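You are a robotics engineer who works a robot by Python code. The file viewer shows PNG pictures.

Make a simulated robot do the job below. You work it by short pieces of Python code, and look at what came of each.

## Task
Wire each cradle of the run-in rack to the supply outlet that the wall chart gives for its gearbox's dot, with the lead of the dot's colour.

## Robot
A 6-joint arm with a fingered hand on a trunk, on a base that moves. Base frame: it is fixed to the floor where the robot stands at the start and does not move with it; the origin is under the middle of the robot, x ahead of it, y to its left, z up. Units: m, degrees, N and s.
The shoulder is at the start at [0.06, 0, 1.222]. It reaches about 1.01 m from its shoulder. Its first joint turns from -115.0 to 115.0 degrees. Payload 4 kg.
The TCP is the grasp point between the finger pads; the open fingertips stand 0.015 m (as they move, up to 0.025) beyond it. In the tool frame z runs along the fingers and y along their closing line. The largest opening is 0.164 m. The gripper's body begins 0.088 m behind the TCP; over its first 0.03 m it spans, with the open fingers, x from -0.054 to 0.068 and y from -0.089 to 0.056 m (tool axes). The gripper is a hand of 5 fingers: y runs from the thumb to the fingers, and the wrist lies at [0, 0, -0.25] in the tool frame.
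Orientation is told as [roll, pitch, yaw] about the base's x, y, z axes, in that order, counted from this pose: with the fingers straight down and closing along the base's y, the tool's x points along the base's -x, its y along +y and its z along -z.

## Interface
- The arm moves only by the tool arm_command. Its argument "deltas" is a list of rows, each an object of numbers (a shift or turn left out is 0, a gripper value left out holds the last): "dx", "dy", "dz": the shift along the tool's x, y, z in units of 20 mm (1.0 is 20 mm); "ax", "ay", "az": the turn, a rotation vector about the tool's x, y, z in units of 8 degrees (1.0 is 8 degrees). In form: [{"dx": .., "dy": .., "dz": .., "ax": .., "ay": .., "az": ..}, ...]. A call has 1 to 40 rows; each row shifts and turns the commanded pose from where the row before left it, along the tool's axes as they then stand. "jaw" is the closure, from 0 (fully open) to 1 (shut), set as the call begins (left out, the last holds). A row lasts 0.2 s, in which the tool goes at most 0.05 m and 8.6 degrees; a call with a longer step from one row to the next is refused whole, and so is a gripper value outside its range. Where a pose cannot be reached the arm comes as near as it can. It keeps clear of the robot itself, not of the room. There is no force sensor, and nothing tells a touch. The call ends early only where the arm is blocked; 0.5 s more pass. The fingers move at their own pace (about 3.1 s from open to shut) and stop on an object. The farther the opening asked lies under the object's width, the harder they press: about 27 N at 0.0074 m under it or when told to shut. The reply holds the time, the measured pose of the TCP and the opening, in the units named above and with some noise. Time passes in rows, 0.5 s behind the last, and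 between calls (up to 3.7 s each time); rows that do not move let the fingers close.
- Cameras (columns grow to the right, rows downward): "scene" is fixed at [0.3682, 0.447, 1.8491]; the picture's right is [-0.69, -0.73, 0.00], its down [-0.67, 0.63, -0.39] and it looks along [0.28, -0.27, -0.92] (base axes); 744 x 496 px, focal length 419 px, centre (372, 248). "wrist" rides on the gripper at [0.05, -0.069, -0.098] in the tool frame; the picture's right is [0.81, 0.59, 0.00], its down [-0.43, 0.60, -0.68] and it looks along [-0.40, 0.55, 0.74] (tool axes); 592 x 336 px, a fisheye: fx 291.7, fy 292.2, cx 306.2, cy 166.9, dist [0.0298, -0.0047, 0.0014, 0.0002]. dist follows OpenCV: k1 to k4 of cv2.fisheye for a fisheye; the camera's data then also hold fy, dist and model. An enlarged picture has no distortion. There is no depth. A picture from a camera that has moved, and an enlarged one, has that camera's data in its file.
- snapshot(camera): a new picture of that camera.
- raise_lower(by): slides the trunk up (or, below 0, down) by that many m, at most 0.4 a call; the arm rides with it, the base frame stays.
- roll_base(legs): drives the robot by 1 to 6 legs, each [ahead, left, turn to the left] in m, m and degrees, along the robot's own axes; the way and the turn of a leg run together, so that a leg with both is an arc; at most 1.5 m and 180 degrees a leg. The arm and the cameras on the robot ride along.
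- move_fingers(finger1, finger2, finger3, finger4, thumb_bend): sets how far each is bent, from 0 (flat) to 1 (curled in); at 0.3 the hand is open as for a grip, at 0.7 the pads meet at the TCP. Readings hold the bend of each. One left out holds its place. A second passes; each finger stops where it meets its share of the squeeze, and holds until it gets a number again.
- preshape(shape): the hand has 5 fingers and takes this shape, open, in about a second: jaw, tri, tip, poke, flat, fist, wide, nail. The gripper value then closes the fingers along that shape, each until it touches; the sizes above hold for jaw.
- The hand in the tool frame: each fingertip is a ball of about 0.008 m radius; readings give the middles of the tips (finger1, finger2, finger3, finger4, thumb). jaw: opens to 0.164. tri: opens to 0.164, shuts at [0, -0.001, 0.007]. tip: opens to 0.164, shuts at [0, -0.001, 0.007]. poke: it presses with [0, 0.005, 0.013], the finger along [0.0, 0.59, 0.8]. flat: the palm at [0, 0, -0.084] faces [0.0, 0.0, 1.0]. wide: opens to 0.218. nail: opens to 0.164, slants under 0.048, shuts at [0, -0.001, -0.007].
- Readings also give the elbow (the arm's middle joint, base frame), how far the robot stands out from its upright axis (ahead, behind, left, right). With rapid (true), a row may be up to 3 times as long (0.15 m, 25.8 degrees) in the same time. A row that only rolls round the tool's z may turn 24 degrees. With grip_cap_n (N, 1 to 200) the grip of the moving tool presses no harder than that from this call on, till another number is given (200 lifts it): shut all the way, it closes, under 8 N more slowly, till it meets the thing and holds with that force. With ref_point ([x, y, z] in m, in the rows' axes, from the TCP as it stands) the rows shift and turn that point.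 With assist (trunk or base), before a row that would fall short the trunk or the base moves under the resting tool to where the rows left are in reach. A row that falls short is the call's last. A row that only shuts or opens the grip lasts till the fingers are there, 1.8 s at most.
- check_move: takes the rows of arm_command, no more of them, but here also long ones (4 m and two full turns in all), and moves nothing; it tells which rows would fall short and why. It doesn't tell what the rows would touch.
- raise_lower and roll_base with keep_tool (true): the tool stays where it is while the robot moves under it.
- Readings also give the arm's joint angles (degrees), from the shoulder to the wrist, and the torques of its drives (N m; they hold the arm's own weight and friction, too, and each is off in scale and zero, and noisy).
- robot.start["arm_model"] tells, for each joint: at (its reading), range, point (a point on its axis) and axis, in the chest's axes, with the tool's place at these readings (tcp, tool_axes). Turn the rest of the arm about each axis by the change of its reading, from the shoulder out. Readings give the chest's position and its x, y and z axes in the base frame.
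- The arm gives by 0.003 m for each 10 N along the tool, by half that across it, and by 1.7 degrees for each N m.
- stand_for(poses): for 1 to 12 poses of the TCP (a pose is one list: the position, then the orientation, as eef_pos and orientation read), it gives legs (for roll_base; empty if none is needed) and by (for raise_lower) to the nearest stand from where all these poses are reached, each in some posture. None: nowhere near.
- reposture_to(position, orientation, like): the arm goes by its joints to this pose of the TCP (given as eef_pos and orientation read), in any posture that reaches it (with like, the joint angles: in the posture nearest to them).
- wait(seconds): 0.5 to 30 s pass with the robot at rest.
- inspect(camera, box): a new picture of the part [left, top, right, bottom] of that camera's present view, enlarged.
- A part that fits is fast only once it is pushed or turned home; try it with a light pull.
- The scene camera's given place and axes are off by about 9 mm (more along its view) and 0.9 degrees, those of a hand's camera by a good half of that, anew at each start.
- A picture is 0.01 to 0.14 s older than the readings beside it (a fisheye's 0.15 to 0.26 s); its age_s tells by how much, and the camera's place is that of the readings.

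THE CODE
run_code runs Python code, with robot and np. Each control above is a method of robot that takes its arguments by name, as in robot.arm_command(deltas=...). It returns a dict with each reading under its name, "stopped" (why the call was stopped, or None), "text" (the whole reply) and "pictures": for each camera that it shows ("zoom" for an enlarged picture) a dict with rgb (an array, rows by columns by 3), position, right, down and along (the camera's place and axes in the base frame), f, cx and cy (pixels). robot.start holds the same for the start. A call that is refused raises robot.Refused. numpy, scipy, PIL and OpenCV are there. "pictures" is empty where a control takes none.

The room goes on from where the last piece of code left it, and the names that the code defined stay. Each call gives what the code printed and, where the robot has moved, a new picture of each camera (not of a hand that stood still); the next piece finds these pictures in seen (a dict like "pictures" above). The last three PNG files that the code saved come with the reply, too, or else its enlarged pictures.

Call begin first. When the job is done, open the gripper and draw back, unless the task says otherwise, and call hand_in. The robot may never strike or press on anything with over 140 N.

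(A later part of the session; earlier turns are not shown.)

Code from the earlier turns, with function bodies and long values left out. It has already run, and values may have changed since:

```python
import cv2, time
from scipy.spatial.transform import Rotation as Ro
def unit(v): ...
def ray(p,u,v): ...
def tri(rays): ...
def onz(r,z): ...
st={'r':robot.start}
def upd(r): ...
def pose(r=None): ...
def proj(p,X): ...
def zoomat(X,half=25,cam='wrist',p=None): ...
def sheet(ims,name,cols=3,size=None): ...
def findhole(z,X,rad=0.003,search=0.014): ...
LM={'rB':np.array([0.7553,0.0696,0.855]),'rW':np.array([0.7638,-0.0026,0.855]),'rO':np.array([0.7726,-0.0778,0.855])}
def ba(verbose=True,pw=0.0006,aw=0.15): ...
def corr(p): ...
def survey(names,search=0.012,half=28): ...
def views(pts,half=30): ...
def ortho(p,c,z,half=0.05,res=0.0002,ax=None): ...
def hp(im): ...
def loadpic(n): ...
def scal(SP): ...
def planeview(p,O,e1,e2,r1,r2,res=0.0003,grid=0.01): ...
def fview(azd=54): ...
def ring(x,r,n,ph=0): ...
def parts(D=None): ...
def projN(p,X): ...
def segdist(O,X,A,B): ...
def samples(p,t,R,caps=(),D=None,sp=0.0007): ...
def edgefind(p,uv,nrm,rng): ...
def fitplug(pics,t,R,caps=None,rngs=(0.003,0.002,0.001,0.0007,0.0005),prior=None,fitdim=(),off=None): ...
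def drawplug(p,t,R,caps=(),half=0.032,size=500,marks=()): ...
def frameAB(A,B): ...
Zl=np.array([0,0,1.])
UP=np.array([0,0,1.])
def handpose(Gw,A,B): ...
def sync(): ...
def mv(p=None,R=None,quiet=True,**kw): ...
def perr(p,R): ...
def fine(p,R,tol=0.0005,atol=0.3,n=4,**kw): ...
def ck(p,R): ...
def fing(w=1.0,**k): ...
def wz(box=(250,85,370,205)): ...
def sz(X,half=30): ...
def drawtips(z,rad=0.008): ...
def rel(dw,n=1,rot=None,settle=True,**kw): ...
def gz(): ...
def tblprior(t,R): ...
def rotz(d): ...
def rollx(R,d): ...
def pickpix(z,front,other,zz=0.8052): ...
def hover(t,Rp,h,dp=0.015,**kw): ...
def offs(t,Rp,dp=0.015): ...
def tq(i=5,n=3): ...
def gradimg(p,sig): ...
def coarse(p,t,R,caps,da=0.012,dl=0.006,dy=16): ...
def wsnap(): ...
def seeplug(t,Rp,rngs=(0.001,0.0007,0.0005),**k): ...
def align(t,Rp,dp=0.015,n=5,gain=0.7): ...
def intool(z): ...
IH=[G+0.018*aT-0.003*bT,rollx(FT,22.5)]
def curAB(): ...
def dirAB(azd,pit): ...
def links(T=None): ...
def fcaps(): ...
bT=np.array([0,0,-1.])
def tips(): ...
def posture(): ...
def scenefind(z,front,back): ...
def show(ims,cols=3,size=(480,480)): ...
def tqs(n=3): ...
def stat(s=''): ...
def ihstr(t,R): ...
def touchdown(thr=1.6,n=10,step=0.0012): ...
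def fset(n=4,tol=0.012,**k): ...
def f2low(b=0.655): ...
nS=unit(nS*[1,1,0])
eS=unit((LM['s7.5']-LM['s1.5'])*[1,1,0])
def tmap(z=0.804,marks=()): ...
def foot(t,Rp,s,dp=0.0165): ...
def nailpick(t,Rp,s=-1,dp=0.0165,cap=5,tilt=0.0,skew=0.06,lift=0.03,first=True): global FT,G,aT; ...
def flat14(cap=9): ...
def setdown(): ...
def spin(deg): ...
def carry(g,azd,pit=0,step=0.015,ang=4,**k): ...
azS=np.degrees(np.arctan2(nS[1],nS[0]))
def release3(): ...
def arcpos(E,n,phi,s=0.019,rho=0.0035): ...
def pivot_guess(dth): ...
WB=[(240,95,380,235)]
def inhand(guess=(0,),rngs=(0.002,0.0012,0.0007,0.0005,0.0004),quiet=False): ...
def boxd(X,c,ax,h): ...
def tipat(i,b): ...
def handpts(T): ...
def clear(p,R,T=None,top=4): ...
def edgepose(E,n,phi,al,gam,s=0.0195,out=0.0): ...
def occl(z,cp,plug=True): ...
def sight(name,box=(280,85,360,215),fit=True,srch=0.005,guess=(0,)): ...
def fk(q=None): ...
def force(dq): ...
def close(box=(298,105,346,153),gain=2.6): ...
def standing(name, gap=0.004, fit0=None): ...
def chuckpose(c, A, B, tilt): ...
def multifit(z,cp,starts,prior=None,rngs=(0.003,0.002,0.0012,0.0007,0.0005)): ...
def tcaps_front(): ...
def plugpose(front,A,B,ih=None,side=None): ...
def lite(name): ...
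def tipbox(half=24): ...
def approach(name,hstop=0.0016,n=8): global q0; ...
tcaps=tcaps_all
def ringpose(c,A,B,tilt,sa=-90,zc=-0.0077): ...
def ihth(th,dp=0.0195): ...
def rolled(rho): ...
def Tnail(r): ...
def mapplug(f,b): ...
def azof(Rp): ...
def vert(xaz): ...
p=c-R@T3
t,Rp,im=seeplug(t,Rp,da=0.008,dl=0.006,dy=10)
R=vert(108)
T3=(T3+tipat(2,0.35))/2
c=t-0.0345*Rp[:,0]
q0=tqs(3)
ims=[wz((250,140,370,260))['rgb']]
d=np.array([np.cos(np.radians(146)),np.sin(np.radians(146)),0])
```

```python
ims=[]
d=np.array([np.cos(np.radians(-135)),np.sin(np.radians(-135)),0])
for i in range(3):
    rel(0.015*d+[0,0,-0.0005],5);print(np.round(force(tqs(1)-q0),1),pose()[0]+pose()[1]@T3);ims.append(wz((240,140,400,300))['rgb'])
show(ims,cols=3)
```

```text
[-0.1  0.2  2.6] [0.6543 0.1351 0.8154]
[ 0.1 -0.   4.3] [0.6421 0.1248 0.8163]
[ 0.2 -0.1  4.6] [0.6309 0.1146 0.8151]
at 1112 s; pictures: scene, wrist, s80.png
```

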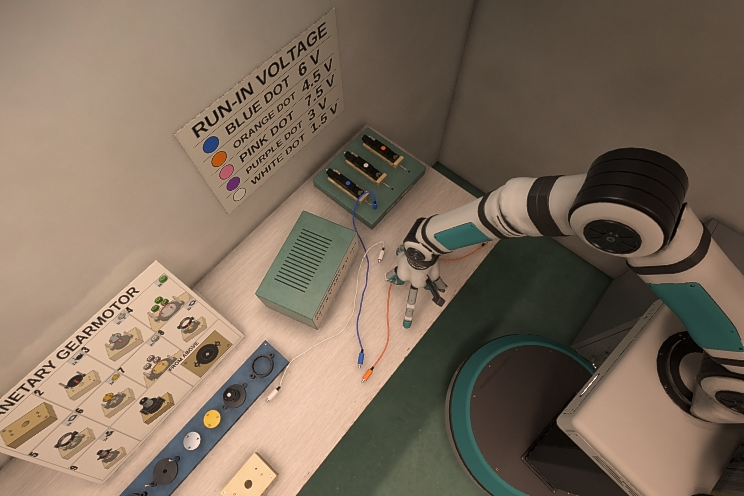

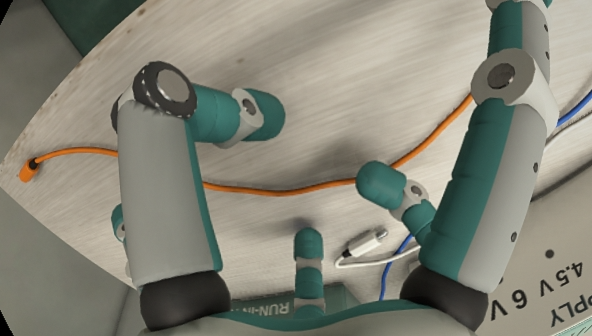

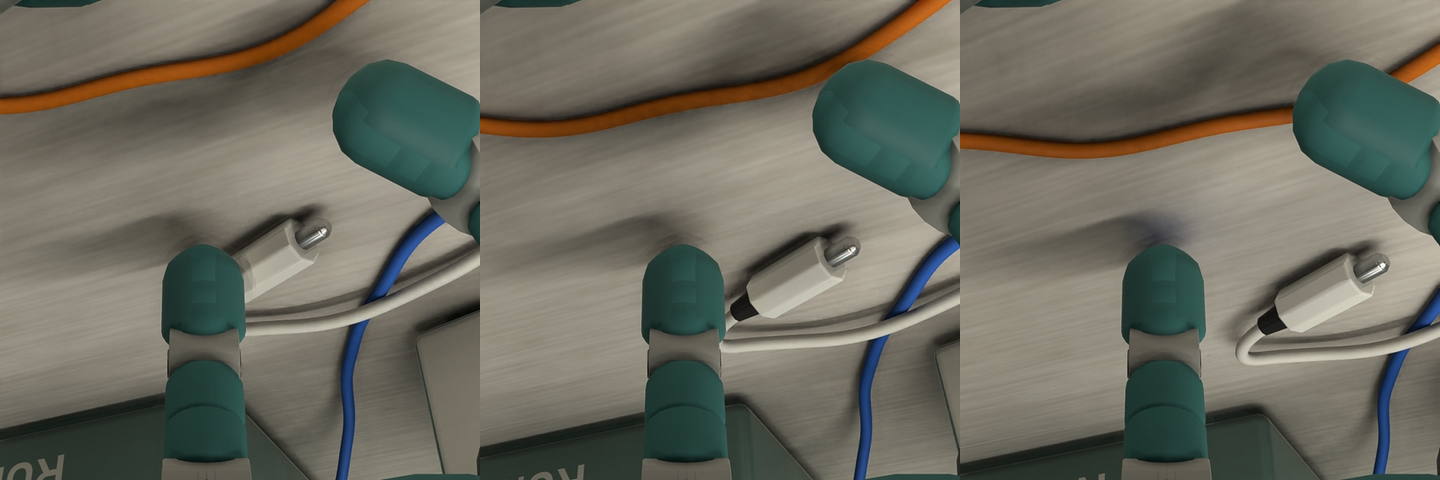

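```python
rel([0,0,0.02],3)
z=wsnap();t0=onz(ray(z,378,238),0.8052) 
p,R=pose();mv(p+[0.02,0.03,0.01],R);upd(robot.wait(seconds=0.5))
z=wsnap();show([wz((270,150,430,310))['rgb']],cols=1,size=(640,640));print(pose()[0])
tmap()
```

```text
[0.5748 0.1713 0.8519]
at 1115 s; pictures: scene, wrist, s81.png, s82.png
```

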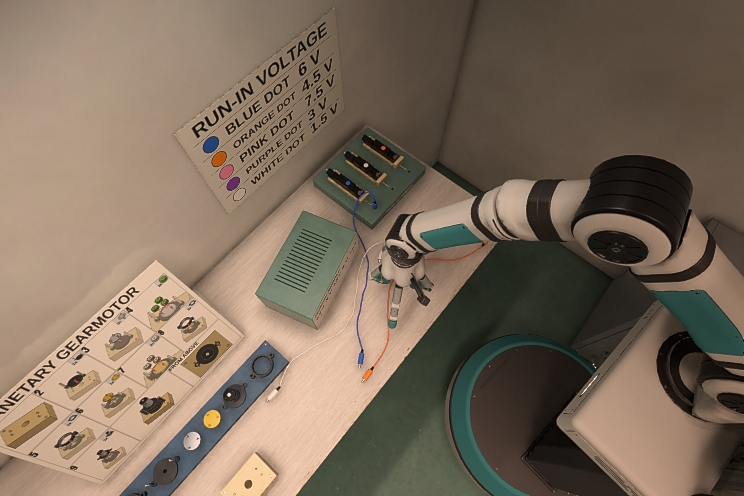

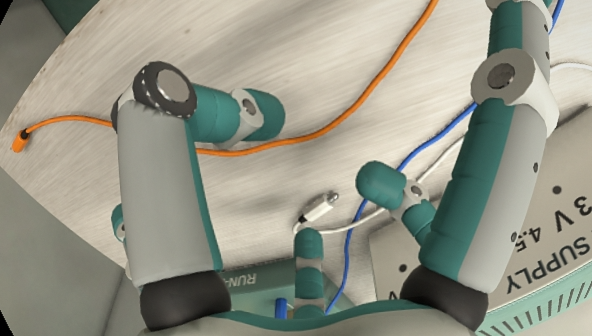

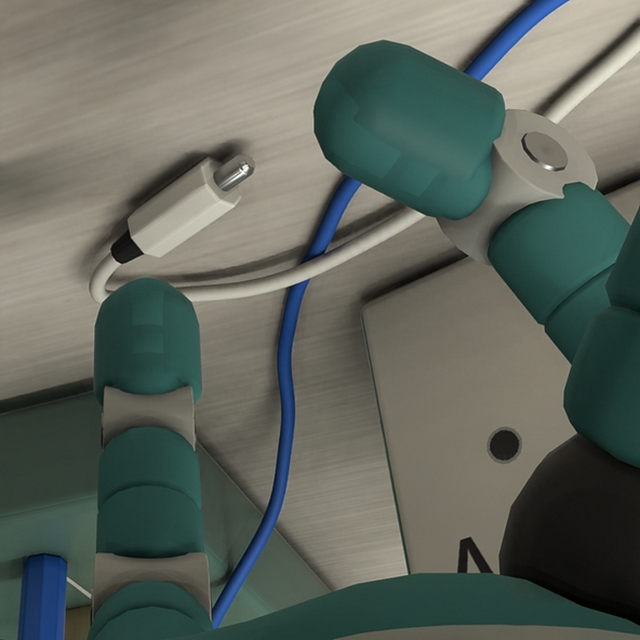

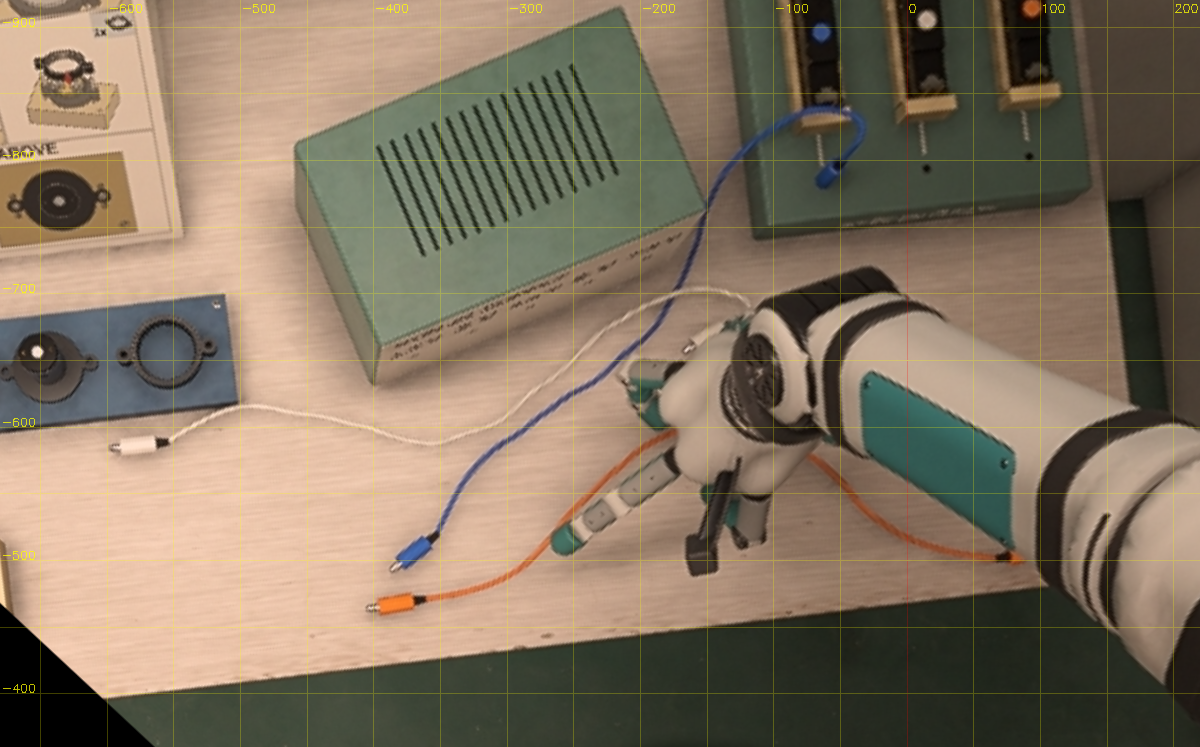

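```python
z=wz((270,150,430,310));sc=z['rgb'].shape[0]/640;print(z['rgb'].shape)
t,Rp=mapplug((694,343),(723,324));t,Rp,im=seeplug(t,Rp,da=0.008,dl=0.006,dy=12);print(t,azof(Rp));ims=[im]
side=np.cross(Rp[:,0],UP);print(side)   # toward the supply
R=vert(126+30);c=t-0.017*Rp[:,0]+0.0175*side;c[2]=0.83;print(clear(c-R@T3-[0,0,0.019],R,top=5))
mv(c-R@T3,R);upd(robot.wait(seconds=0.5));c[2]=0.8115;mv(c-R@T3,R,step=0.004);q0=tqs(2);ims.append(wz((240,140,400,300))['rgb'])
for i in range(2):
    rel(-0.016*side,5);print(np.round(force(tqs(1)-q0),1),pose()[0]+pose()[1]@T3);ims.append(wz((240,140,400,300))['rgb'])
show(ims,cols=4,size=(440,440))
```

```text
(592, 592, 3)
[0.6623 0.1598 0.8052] 119.49624550848213
[ 0.8703  0.4923 -0.    ]
[('f3-table', 0.5), ('th-table', 13.1), ('f2-table', 13.5), ('f1-table', 16.9), ('f4-table', 17.8)]
[ 0.1 -0.4  1.4] [0.6723 0.1447 0.8116]
[-0.1 -0.1  1.8] [0.6575 0.1366 0.8121]
at 1124 s; pictures: scene, wrist, s83.png
```

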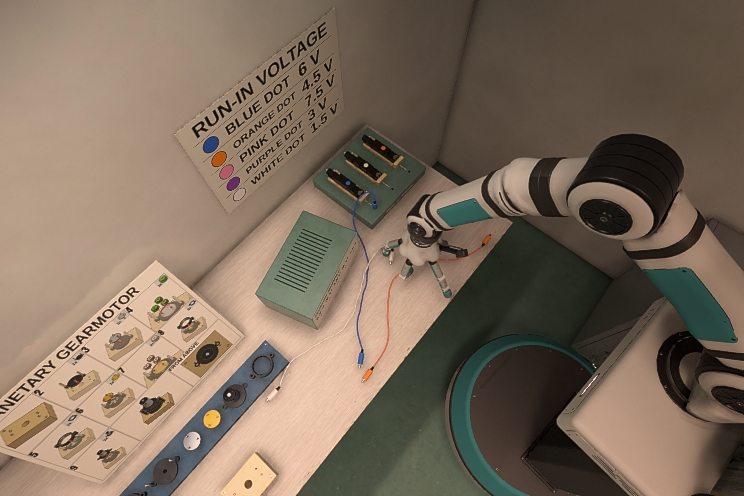

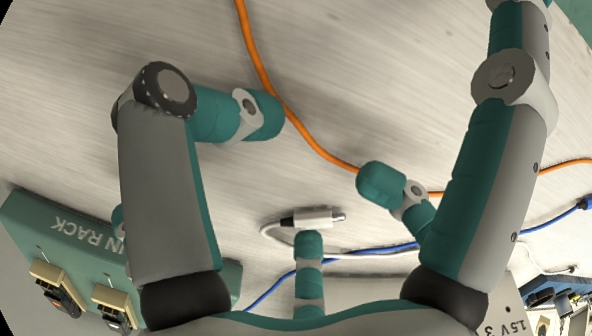

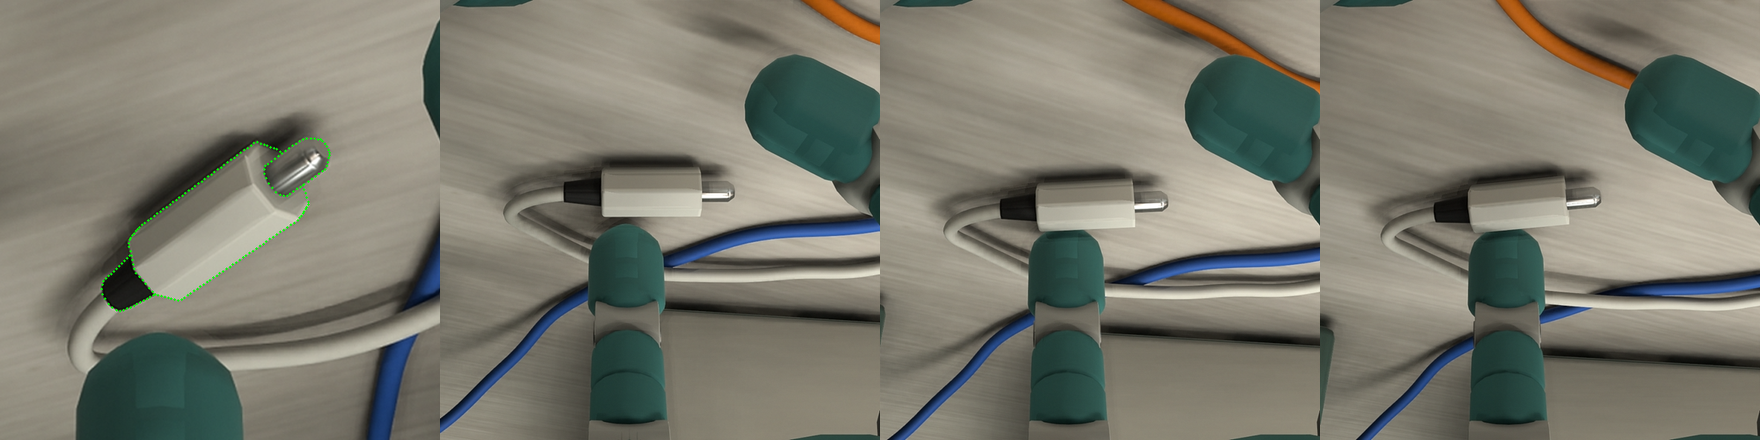

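```python
rel(0.004*side+[0,0,0.025],3)
t,Rp,im=seeplug(t-0.028*side,Rp,da=0.008,dl=0.006,dy=12);print(t,azof(Rp))
rel([0,0,0.03],3);upd(robot.arm_command(deltas=[{}]*6,jaw=0.7,grip_cap_n=200));tips()
aT=unit([1,-0.06,0]);FT=frameAB(aT,bT);G=np.array([0,-0.0012,-0.007]);g=t-0.0155*Rp[:,0];g[2]=0.808
print(clear(*handpose(g,Rp[:,0],UP),Tnail(0.022),8))
WB[0]=(265,95,385,215)
ims=nailpick(t,Rp,s=+1,dp=0.0158);print(st['r']['joint angles']);show([im]+ims,cols=3,size=(560,560))
```

```text
[0.6366 0.1439 0.8074] 128.9441484004996
bend [0.0, 0.62, 0.58, 0.0, 0.49] [[112.9, -36.0, -10.1], [19.0, 26.3, -6.7], [-21.5, 28.8, -0.9], [-111.8, -37.2, -11.0], [0.3, -39.3, -0.5]]
[('f2-table', -3.3), ('f3-table', -3.3), ('th-table', -2.8), ('f1-table', 0.4), ('f4-table', 1.0), ('f3-rack', 22.4), ('palm-supply', 31.7), ('f2-supply', 36.5)]
  off [2.5 2.5 1.3] [0.6467 0.1274 0.8213]
  off [-0.9  1.8  0.3] [0.6461 0.1308 0.8219]
  off [0.7 0.  0.1] [0.6489 0.1309 0.8226]
[0.6489 0.1306 0.8112] [ 0.03  0.19  0.14  0.01  0.03  0.01 -0.01] [-9.6, -7.8, -7.4, -10.5, -6.9]
[0.6482 0.1325 0.8098] [-0.32  0.18  0.12  0.11  0.04  0.01 -0.02] [-9.6, -7.8, -7.4, -10.5, -6.9]
[0.6484 0.1306 0.8079] [ 0.    0.35  0.29  0.24 -0.05 -0.04 -0.04] [-9.6, -7.8, -7.0, -10.5, -6.9]
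[0.6498 0.1306 0.8079] [-0.26  1.54  0.24  1.17  0.02  0.19 -0.01] [-9.6, -7.8, -7.4, -10.5, -7.8]
opening 0.0118
 [0.6487 0.1333 0.8364] [0.57, -26.16, -1.1, -5.14, 0.02, 0.0, -0.21] bend [0.18, 0.73, 0.73, 0.15, 0.62] [[96.8, -31.9, 2.0], [7.8, 11.6, -7.4], [-7.9, 11.0, -7.3], [-101.3, -33.6, -0.7], [0.1, -12.7, -8.4]]
front [15.6 -0.5 -7. ] tip [24.4 -1.6 -8.7] axis [ 0.975 -0.116 -0.191] theta -11.0 | pinch from front 15.1 off -2.8 sc 3.1
[-12.6, 58.3, 0.0, 83.2, 0.0, 38.5, -21.9]
at 1153 s; pictures: scene, wrist, s84.png
```

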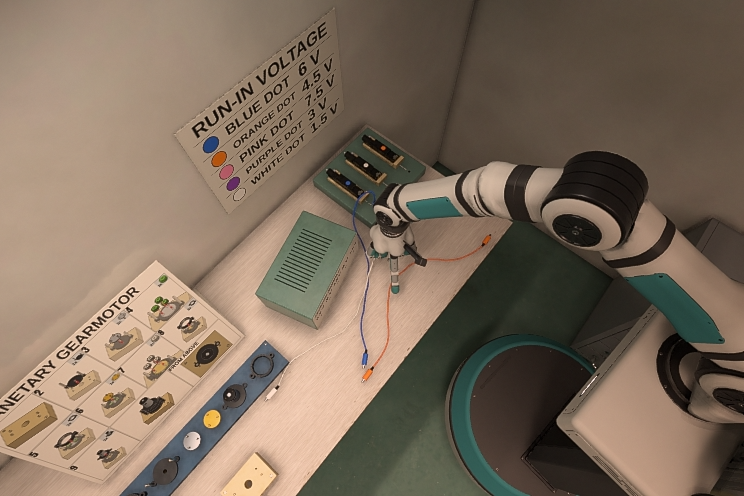

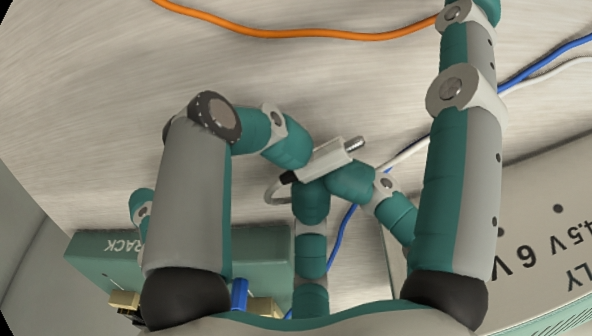

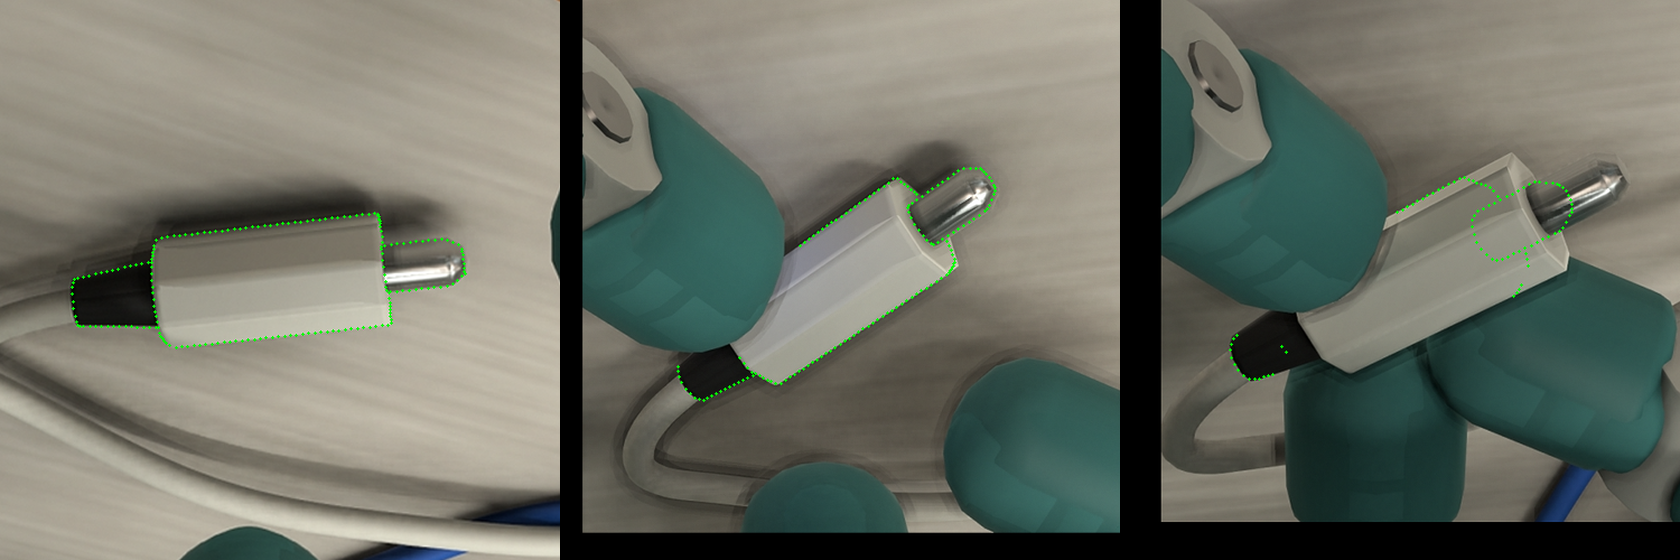

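```python
def refit(dxs=(-0.003,0,0.003),ths=(0,),ros=(0,22),base=None,quiet=False):
    z=intool(wz(WB[0]));cp=tcaps();best=None;t0,R0=base or (IH[0],IH[1])
    for dx in dxs:
        for th in ths:
            for ro in ros:
                Q=Ro.from_rotvec(unit(np.cross(aT,Zl))*np.radians(th)).as_matrix()
                t_,R_=fitplug([z],G+Q@(t0+dx*R0[:,0]-G),rollx(Q@R0,ro),[cp],rngs=(0.002,0.0012,0.0007,0.0005,0.0004))
                sm=samples(z,t_,R_,cp);uv=projN(z,t_+np.array([o[5] for o in sm])@R_.T);s_,g_=edgefind(z,uv,np.array([o[4] for o in sm]),2.5);sc=np.sqrt(g_).mean()
                if best is None or sc>best[0]: best=(sc,t_,R_)
    IH[:]=best[1:];a=IH[1][:,0];d=G-IH[0];o=-(d-(d@a)*a)
    if not quiet: print(ihstr(*IH),'| grip from front %.1f'%(-d@a*1000),'axis off',np.round(o*1000,1),'sc %.1f'%best[0])
    SC[0]=best[0]
    return drawplug(z,*IH,cp,half=0.028)
SC=[0]
im=refit(base=(G+0.0185*aT,rollx(FT,22.5)));show([im],size=(600,600))
```

```text
front [21.1 -0.  -6.6] tip [30.1  0.4 -6.4] axis [0.998 0.052 0.024] theta 1.4 | grip from front 21.1 axis off [-0.   0.1 -0.1] sc 5.0
at 1153 s; pictures: s85.png
```

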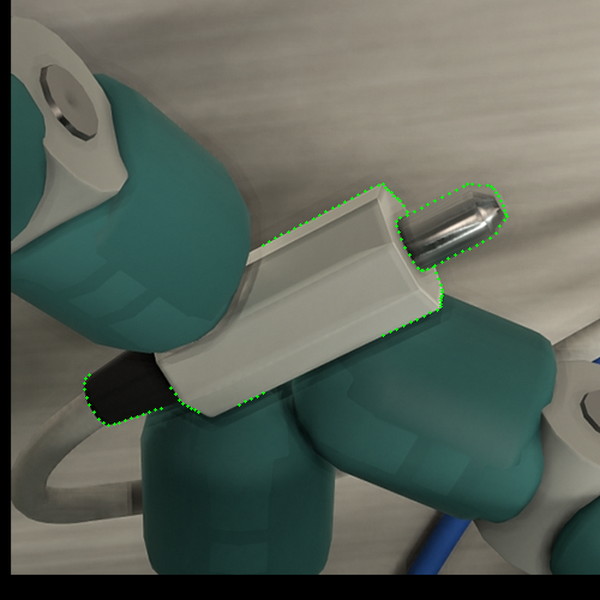

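```python
carry([0.64,0.11,0.845],180,0);carry([0.64,0.04,0.845],-115,0);print(st['r']['joint angles'])
im=refit(dxs=(0,));
tw=setdown();t,Rp,im2=seeplug(*tw,da=0.008,dl=0.008,dy=20);print(t,azof(Rp));show([im,im2],cols=2,size=(600,600))
```

```text
[-4.0, 54.8, 0.0, 89.2, 0.1, 35.6, -148.6]
front [21.1  0.1 -6.2] tip [30.1  0.7 -5.9] axis [0.998 0.059 0.037] theta 2.1 | grip from front 21.2 axis off [-0.   0.1 -0. ] sc 5.1
[0.6276 0.0204 0.8052] -101.11392020241797
at 1170 s; pictures: scene, wrist, s86.png
```

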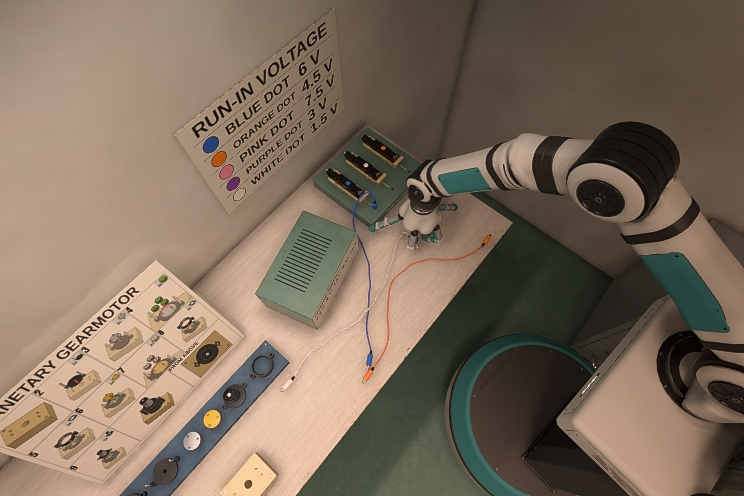

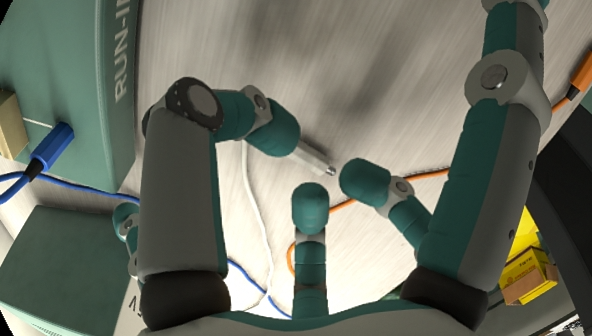

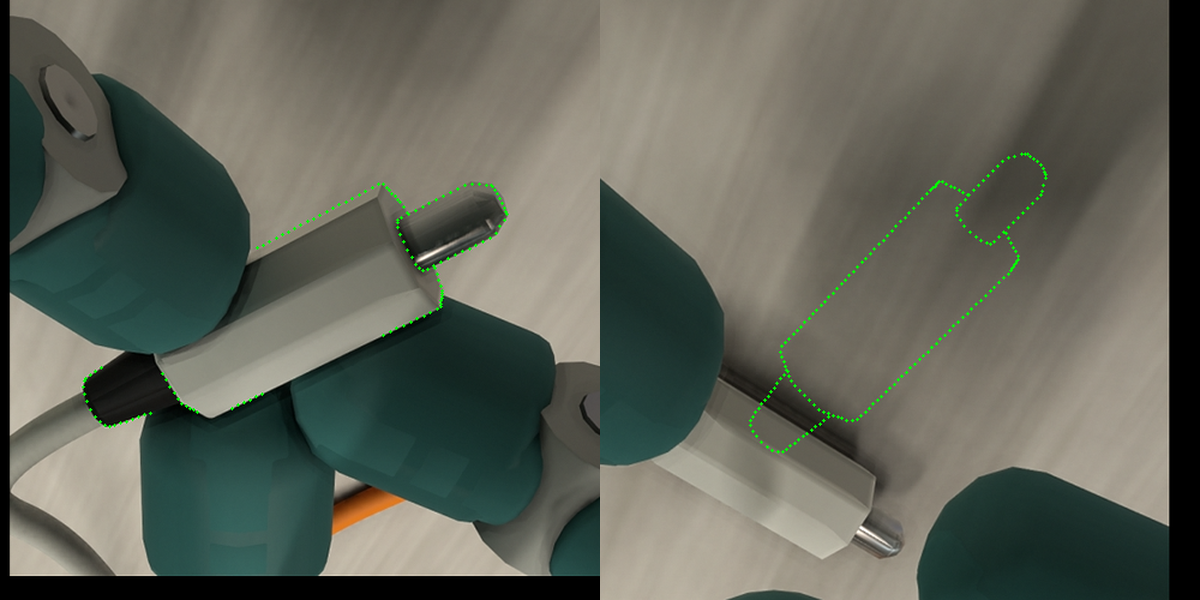

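```python
rel([0,0,0.06],3);carry([0.62,-0.2,1.0],-150,0);tmap()
```

```text
at 1177 s; pictures: scene, wrist, s87.png
```

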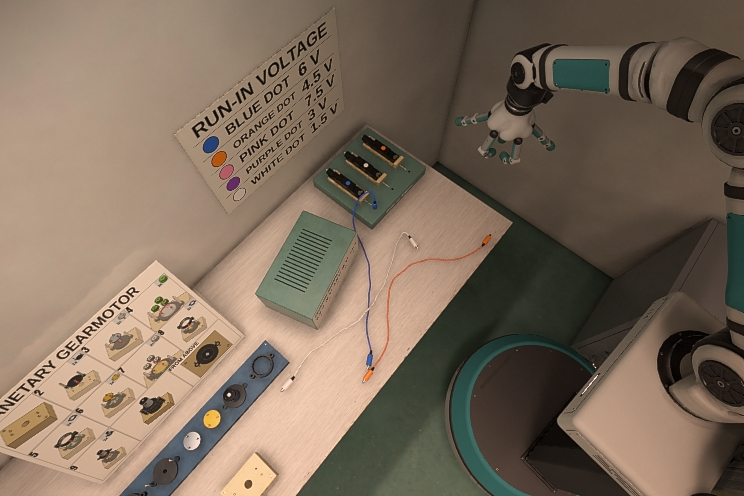

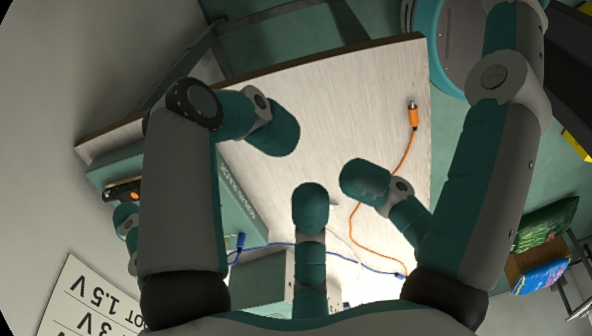

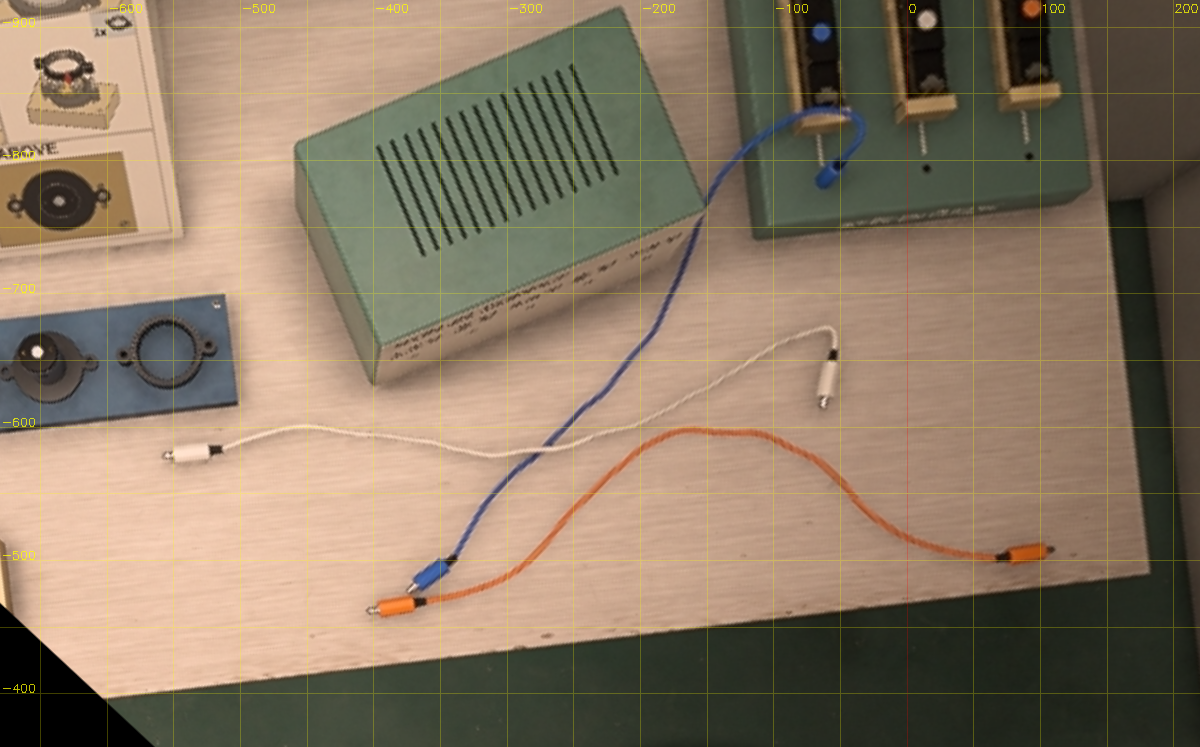

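```python
t,Rp=mapplug((825,395),(832,362));print(t,azof(Rp))
upd(robot.arm_command(deltas=[{}]*3,jaw=0.7,grip_cap_n=200))
aT=unit([1,-0.06,0]);FT=frameAB(aT,bT);G=np.array([0,-0.0012,-0.007]);g=t-0.0145*Rp[:,0];g[2]=0.808
print(clear(*handpose(g,Rp[:,0],UP),Tnail(0.022),8))
carry([0.63,0.03,0.93],azof(Rp),0)
ims=nailpick(t,Rp,s=+1,dp=0.0145);ims.append(refit());show(ims,cols=3,size=(560,560))
```

```text
[0.6238 0.0613 0.8052] 168.02386755579673
[('f2-table', -3.3), ('f3-table', -3.3), ('th-table', -2.8), ('f1-table', 0.7), ('f4-table', 0.7), ('f4-rack', 5.0), ('f3-rack', 42.9), ('f4-plugrB', 70.2)]
  off [ 1.5 -0.8  0.4] [0.6376 0.0608 0.8211]
  off [-1.3  0.2  0.1] [0.6358 0.0591 0.8225]
  off [ 1.7 -0.1  0. ] [0.637  0.0597 0.822 ]
  off [ 0.2 -0.2  1. ] [0.6349 0.0601 0.8234]
[0.6356 0.0607 0.8088] [-0.05  0.04 -0.14 -0.14  0.02 -0.03  0.04] [-8.5, -8.2, -8.4, -11.3, -8.1]
[0.635  0.0584 0.8079] [-0.12  0.01 -0.32 -0.06 -0.02 -0.07  0.01] [-8.5, -8.2, -8.4, -11.3, -8.1]
[0.6355 0.0586 0.8065] [ 0.    0.18 -0.1  -0.03  0.03 -0.09 -0.01] [-8.5, -7.8, -8.4, -11.3, -8.1]
[0.6361 0.0595 0.8062] [-0.24  2.57 -0.08  0.6  -0.08 -0.31  0.02] [-8.5, -8.2, -6.5, -11.3, -7.5]
opening 0.0122
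 [0.6352 0.0577 0.8356] [0.58, -25.56, -1.11, -5.21, 0.02, -0.03, -0.26] bend [0.15, 0.73, 0.73, 0.15, 0.61] [[102.2, -33.0, -2.2], [7.9, 10.4, -8.1], [-8.1, 10.2, -7.6], [-102.9, -32.9, -2.1], [0.2, -13.5, -8.0]]
front [14.9  1.8 -1.6] tip [23.9  2.  -1.1] axis [0.998 0.022 0.057] theta 3.3 | pinch from front 15.3 off -4.3 sc 3.9
front [18.8 -2.6 -7.4] tip [27.8 -2.9 -7.5] axis [ 0.999 -0.032 -0.012] theta -0.7 | grip from front 18.8 axis off [-0.  -0.8 -0.2] sc 5.6
at 1208 s; pictures: scene, wrist, s88.png
```

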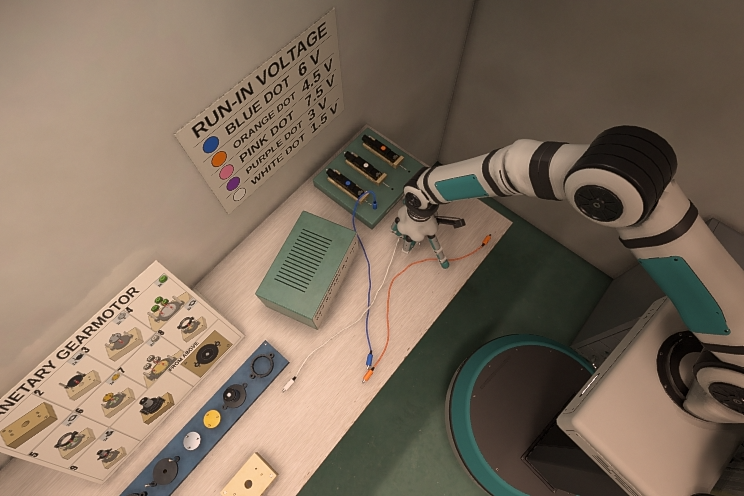

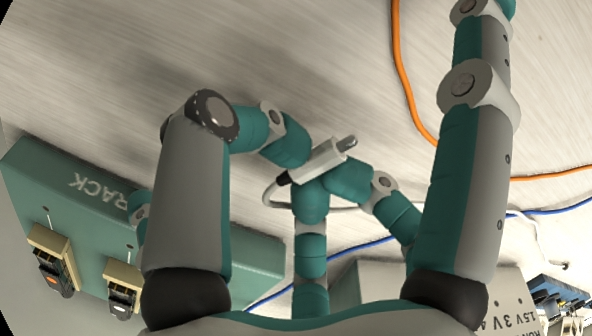

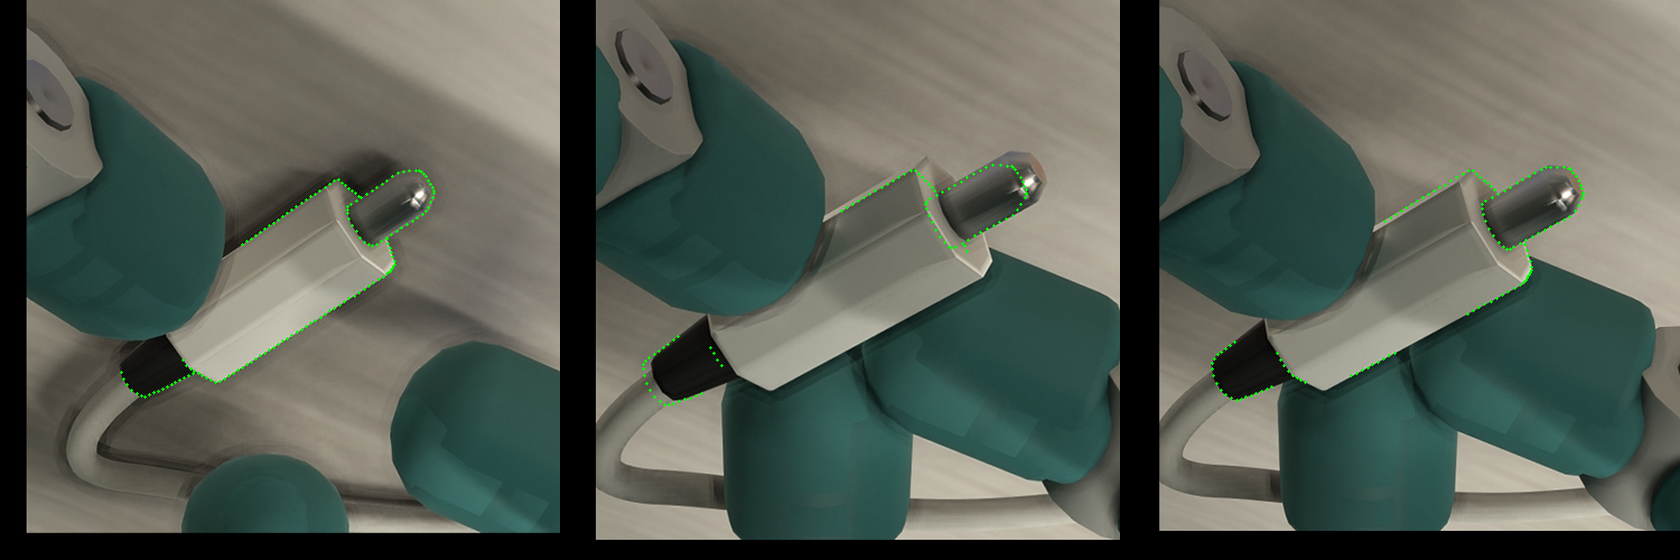

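```python
flat14(5);stat()
aT=np.array([1.,0,0]);FT=frameAB(aT,bT);G=np.array([0,-0.002,-0.0075])
C=LM['s4.5']-0.12*eS+0.06*UP;print(C)
carry([0.62,0.10,0.90],175,0);carry([0.58,0.30,0.96],azS,8)
carry(arcpos(C+0.004*eS,nS,15,s=0.0155)+[0,0,0.014],azS,15);print(st['r']['joint angles'],clear(*pose()))
WB[0]=(240,70,400,230)
im=refit(dxs=(0,),ros=(0,))
def drawbox(z,pts,col=(255,0,0)):
    im=z['rgb'].copy()
    for a,b in pts:
        for u in projN(z,np.linspace(a,b,25)): cv2.circle(im,(int(round(u[0])),int(round(u[1]))),1,col,-1)
    return im
z=corr(wz((240,90,380,230)));im2=drawbox(z,[(C,C+0.05*eS),(C,C-0.05*nS),(C,C-0.05*UP)])
show([im,im2],cols=2,size=(700,700))
```

```text
[0.6353 0.0577 0.8356] [0.77, -25.88, -0.74, -5.15, 0.04, -0.01, -0.25] bend [0.08, 0.73, 0.73, 0.08, 0.61] [[110.5, -36.0, -10.1], [7.9, 10.4, -8.1], [-8.1, 10.2, -7.6], [-109.6, -36.0, -9.5], [0.2, -13.5, -8.0]]
[0.6278 0.4006 0.9125]
[-36.6, 50.6, 0.0, 83.7, -6.9, 30.8, -71.0] [('f3-supply', 10.1), ('th-supply', 11.5), ('f2-supply', 18.7), ('f4-supply', 33.7)]
front [18.7 -2.6 -7.2] tip [27.7 -2.9 -7.3] axis [ 0.999 -0.031 -0.006] theta -0.4 | grip from front 18.8 axis off [0.  0.  0.4] sc 6.3
at 1221 s; pictures: scene, wrist, s89.png
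```

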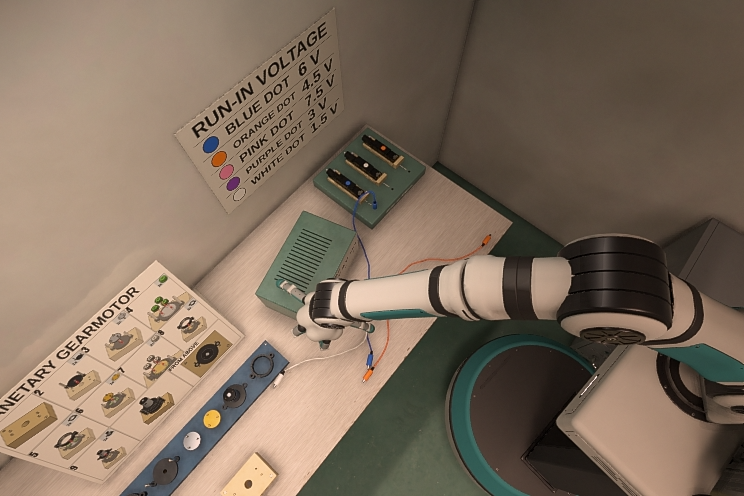

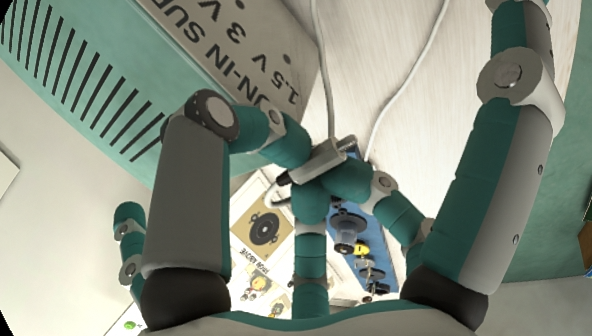

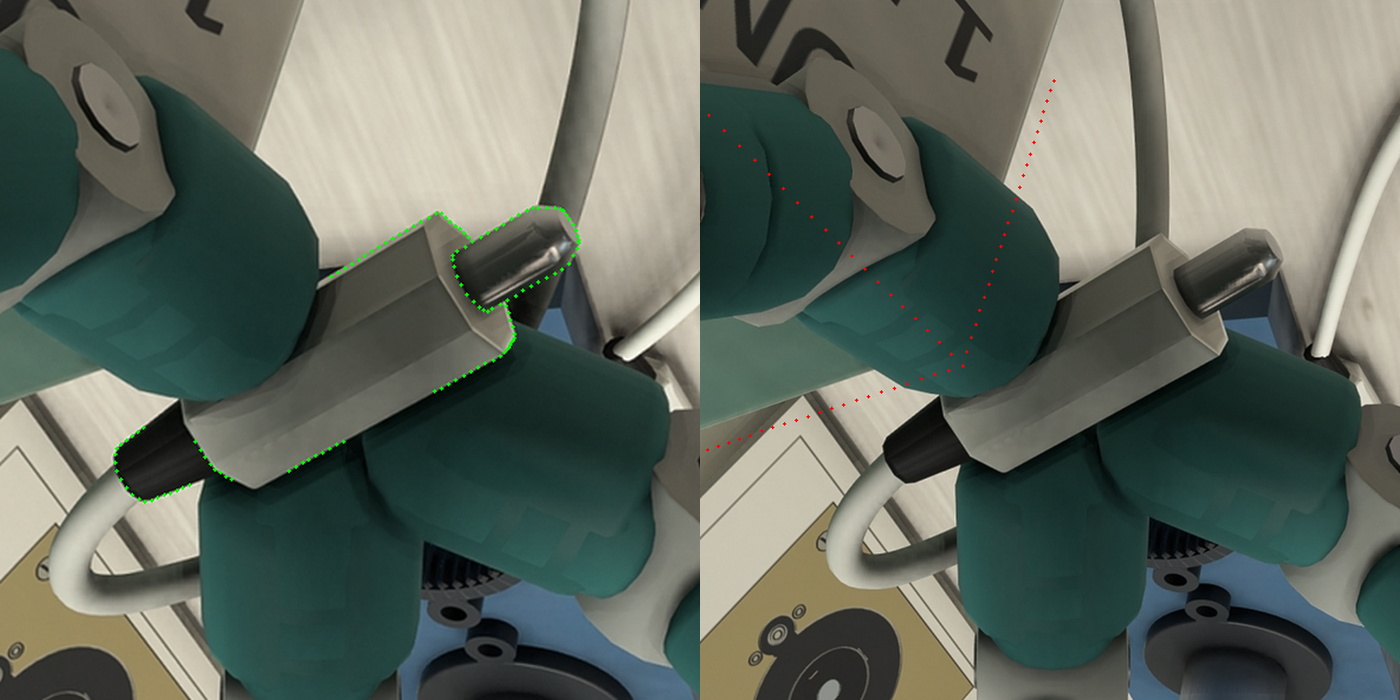

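```python
g0=gz();ims=[];Z=[]
for d in (0.03*nS*0-0.028*nS+0.012*UP+0.004*eS,-0.02*nS+0.035*UP+0.02*eS):
    carry(g0+d,azS,15);upd(robot.wait(seconds=0.5))
    z=corr(zoomat(C,50,p=wsnap()));Z.append(z);ims.append(drawbox(z,[(C,C+0.024*eS),(C,C-0.024*nS),(C,C-0.024*UP)]));print(z['rgb'].shape,z['f']/np.linalg.norm(C-z['position'])/1000)
show(ims,cols=2,size=(ims[0].shape[0],ims[0].shape[0]))
```

```text
(592, 592, 3) 10.774553658679533
(592, 592, 3) 9.028187832648099
at 1225 s; pictures: scene, wrist, s90.png
```

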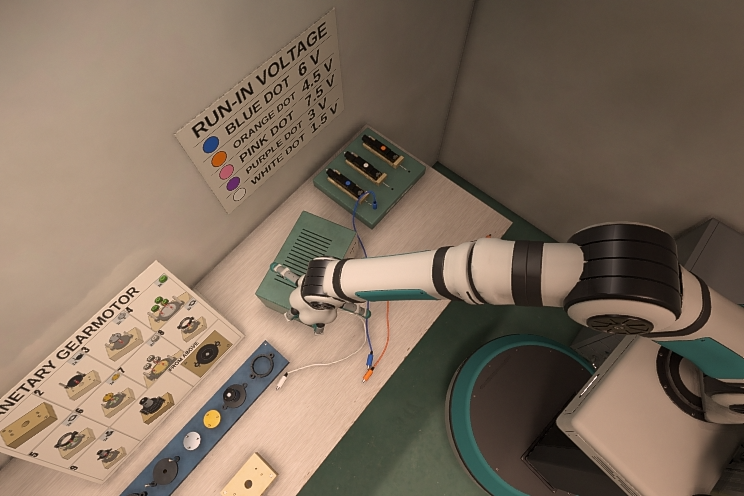

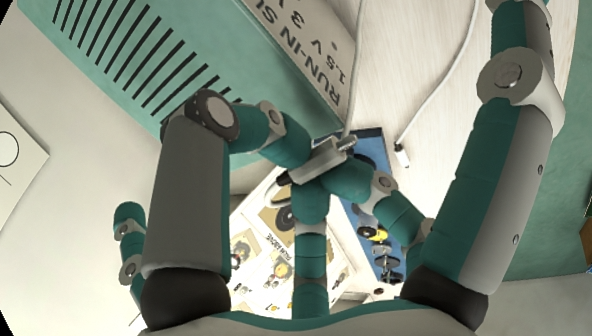

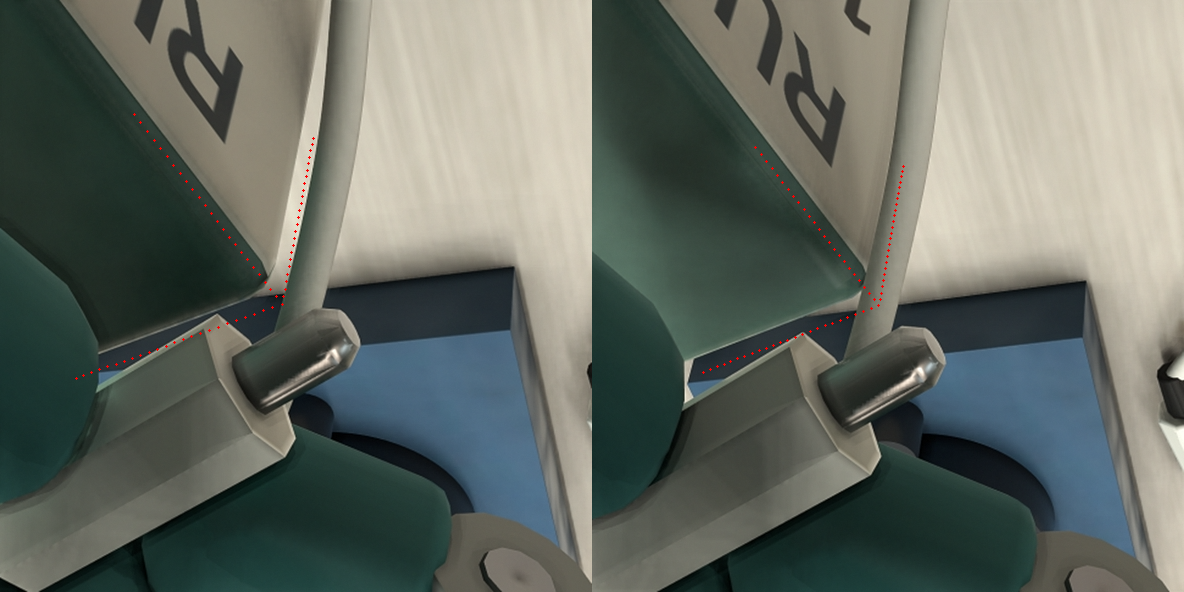

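```python
C2=C+0.0065*eS;S_=0.0152
carry(arcpos(C2,nS,15,s=S_,rho=0.003)+[0,0,0.012],azS,15);carry(arcpos(C2,nS,15,s=S_,rho=0.003)+[0,0,0.004],azS,15,step=0.002)
q0=tqs(3);ims=[]
for phi in (15,21,27):
    carry(arcpos(C2,nS,phi,s=S_,rho=0.003),azS,15,step=0.001);print(phi,np.round(force(tqs(1)-q0),1),end=' ');ims.append(refit(dxs=(0,),ths=(0,7),ros=(0,)));tips()
show(ims,size=(560,560))
```

```text
15 [-0.5 -0.2  1.5] front [18.8 -2.8 -5.7] tip [27.7 -3.1 -4.9] axis [ 0.995 -0.038  0.089] theta 5.1 | grip from front 18.9 axis off [-0.  -0.1  0.1] sc 6.3
bend [0.08, 0.73, 0.73, 0.08, 0.61] [[110.5, -36.0, -10.1], [7.9, 10.4, -8.1], [-6.4, 10.6, -7.5], [-109.6, -36.0, -9.5], [0.2, -13.5, -8.0]]
21 [-0.4 -0.2  1.1] front [18.2 -2.6 -2.9] tip [26.9 -2.9 -0.6] axis [ 0.967 -0.027  0.252] theta 14.6 | grip from front 18.8 axis off [ 0.  -0.1 -0.1] sc 6.3
bend [0.08, 0.73, 0.73, 0.08, 0.61] [[110.5, -36.0, -10.1], [7.9, 10.4, -8.1], [-6.4, 10.6, -7.5], [-109.6, -36.0, -9.5], [0.2, -13.5, -8.0]]
27 [-0.5 -0.1  1.6] front [18.1 -2.6 -2.2] tip [26.6 -2.8  0.7] axis [ 0.947 -0.022  0.319] theta 18.6 | grip from front 18.8 axis off [ 0.2 -0.2 -0.7] sc 6.0
bend [0.08, 0.73, 0.73, 0.08, 0.61] [[110.5, -36.0, -10.1], [7.9, 10.4, -8.1], [-6.4, 10.6, -7.5], [-109.6, -36.0, -9.5], [0.2, -13.5, -8.0]]
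at 1235 s; pictures: scene, wrist, s91.png
```

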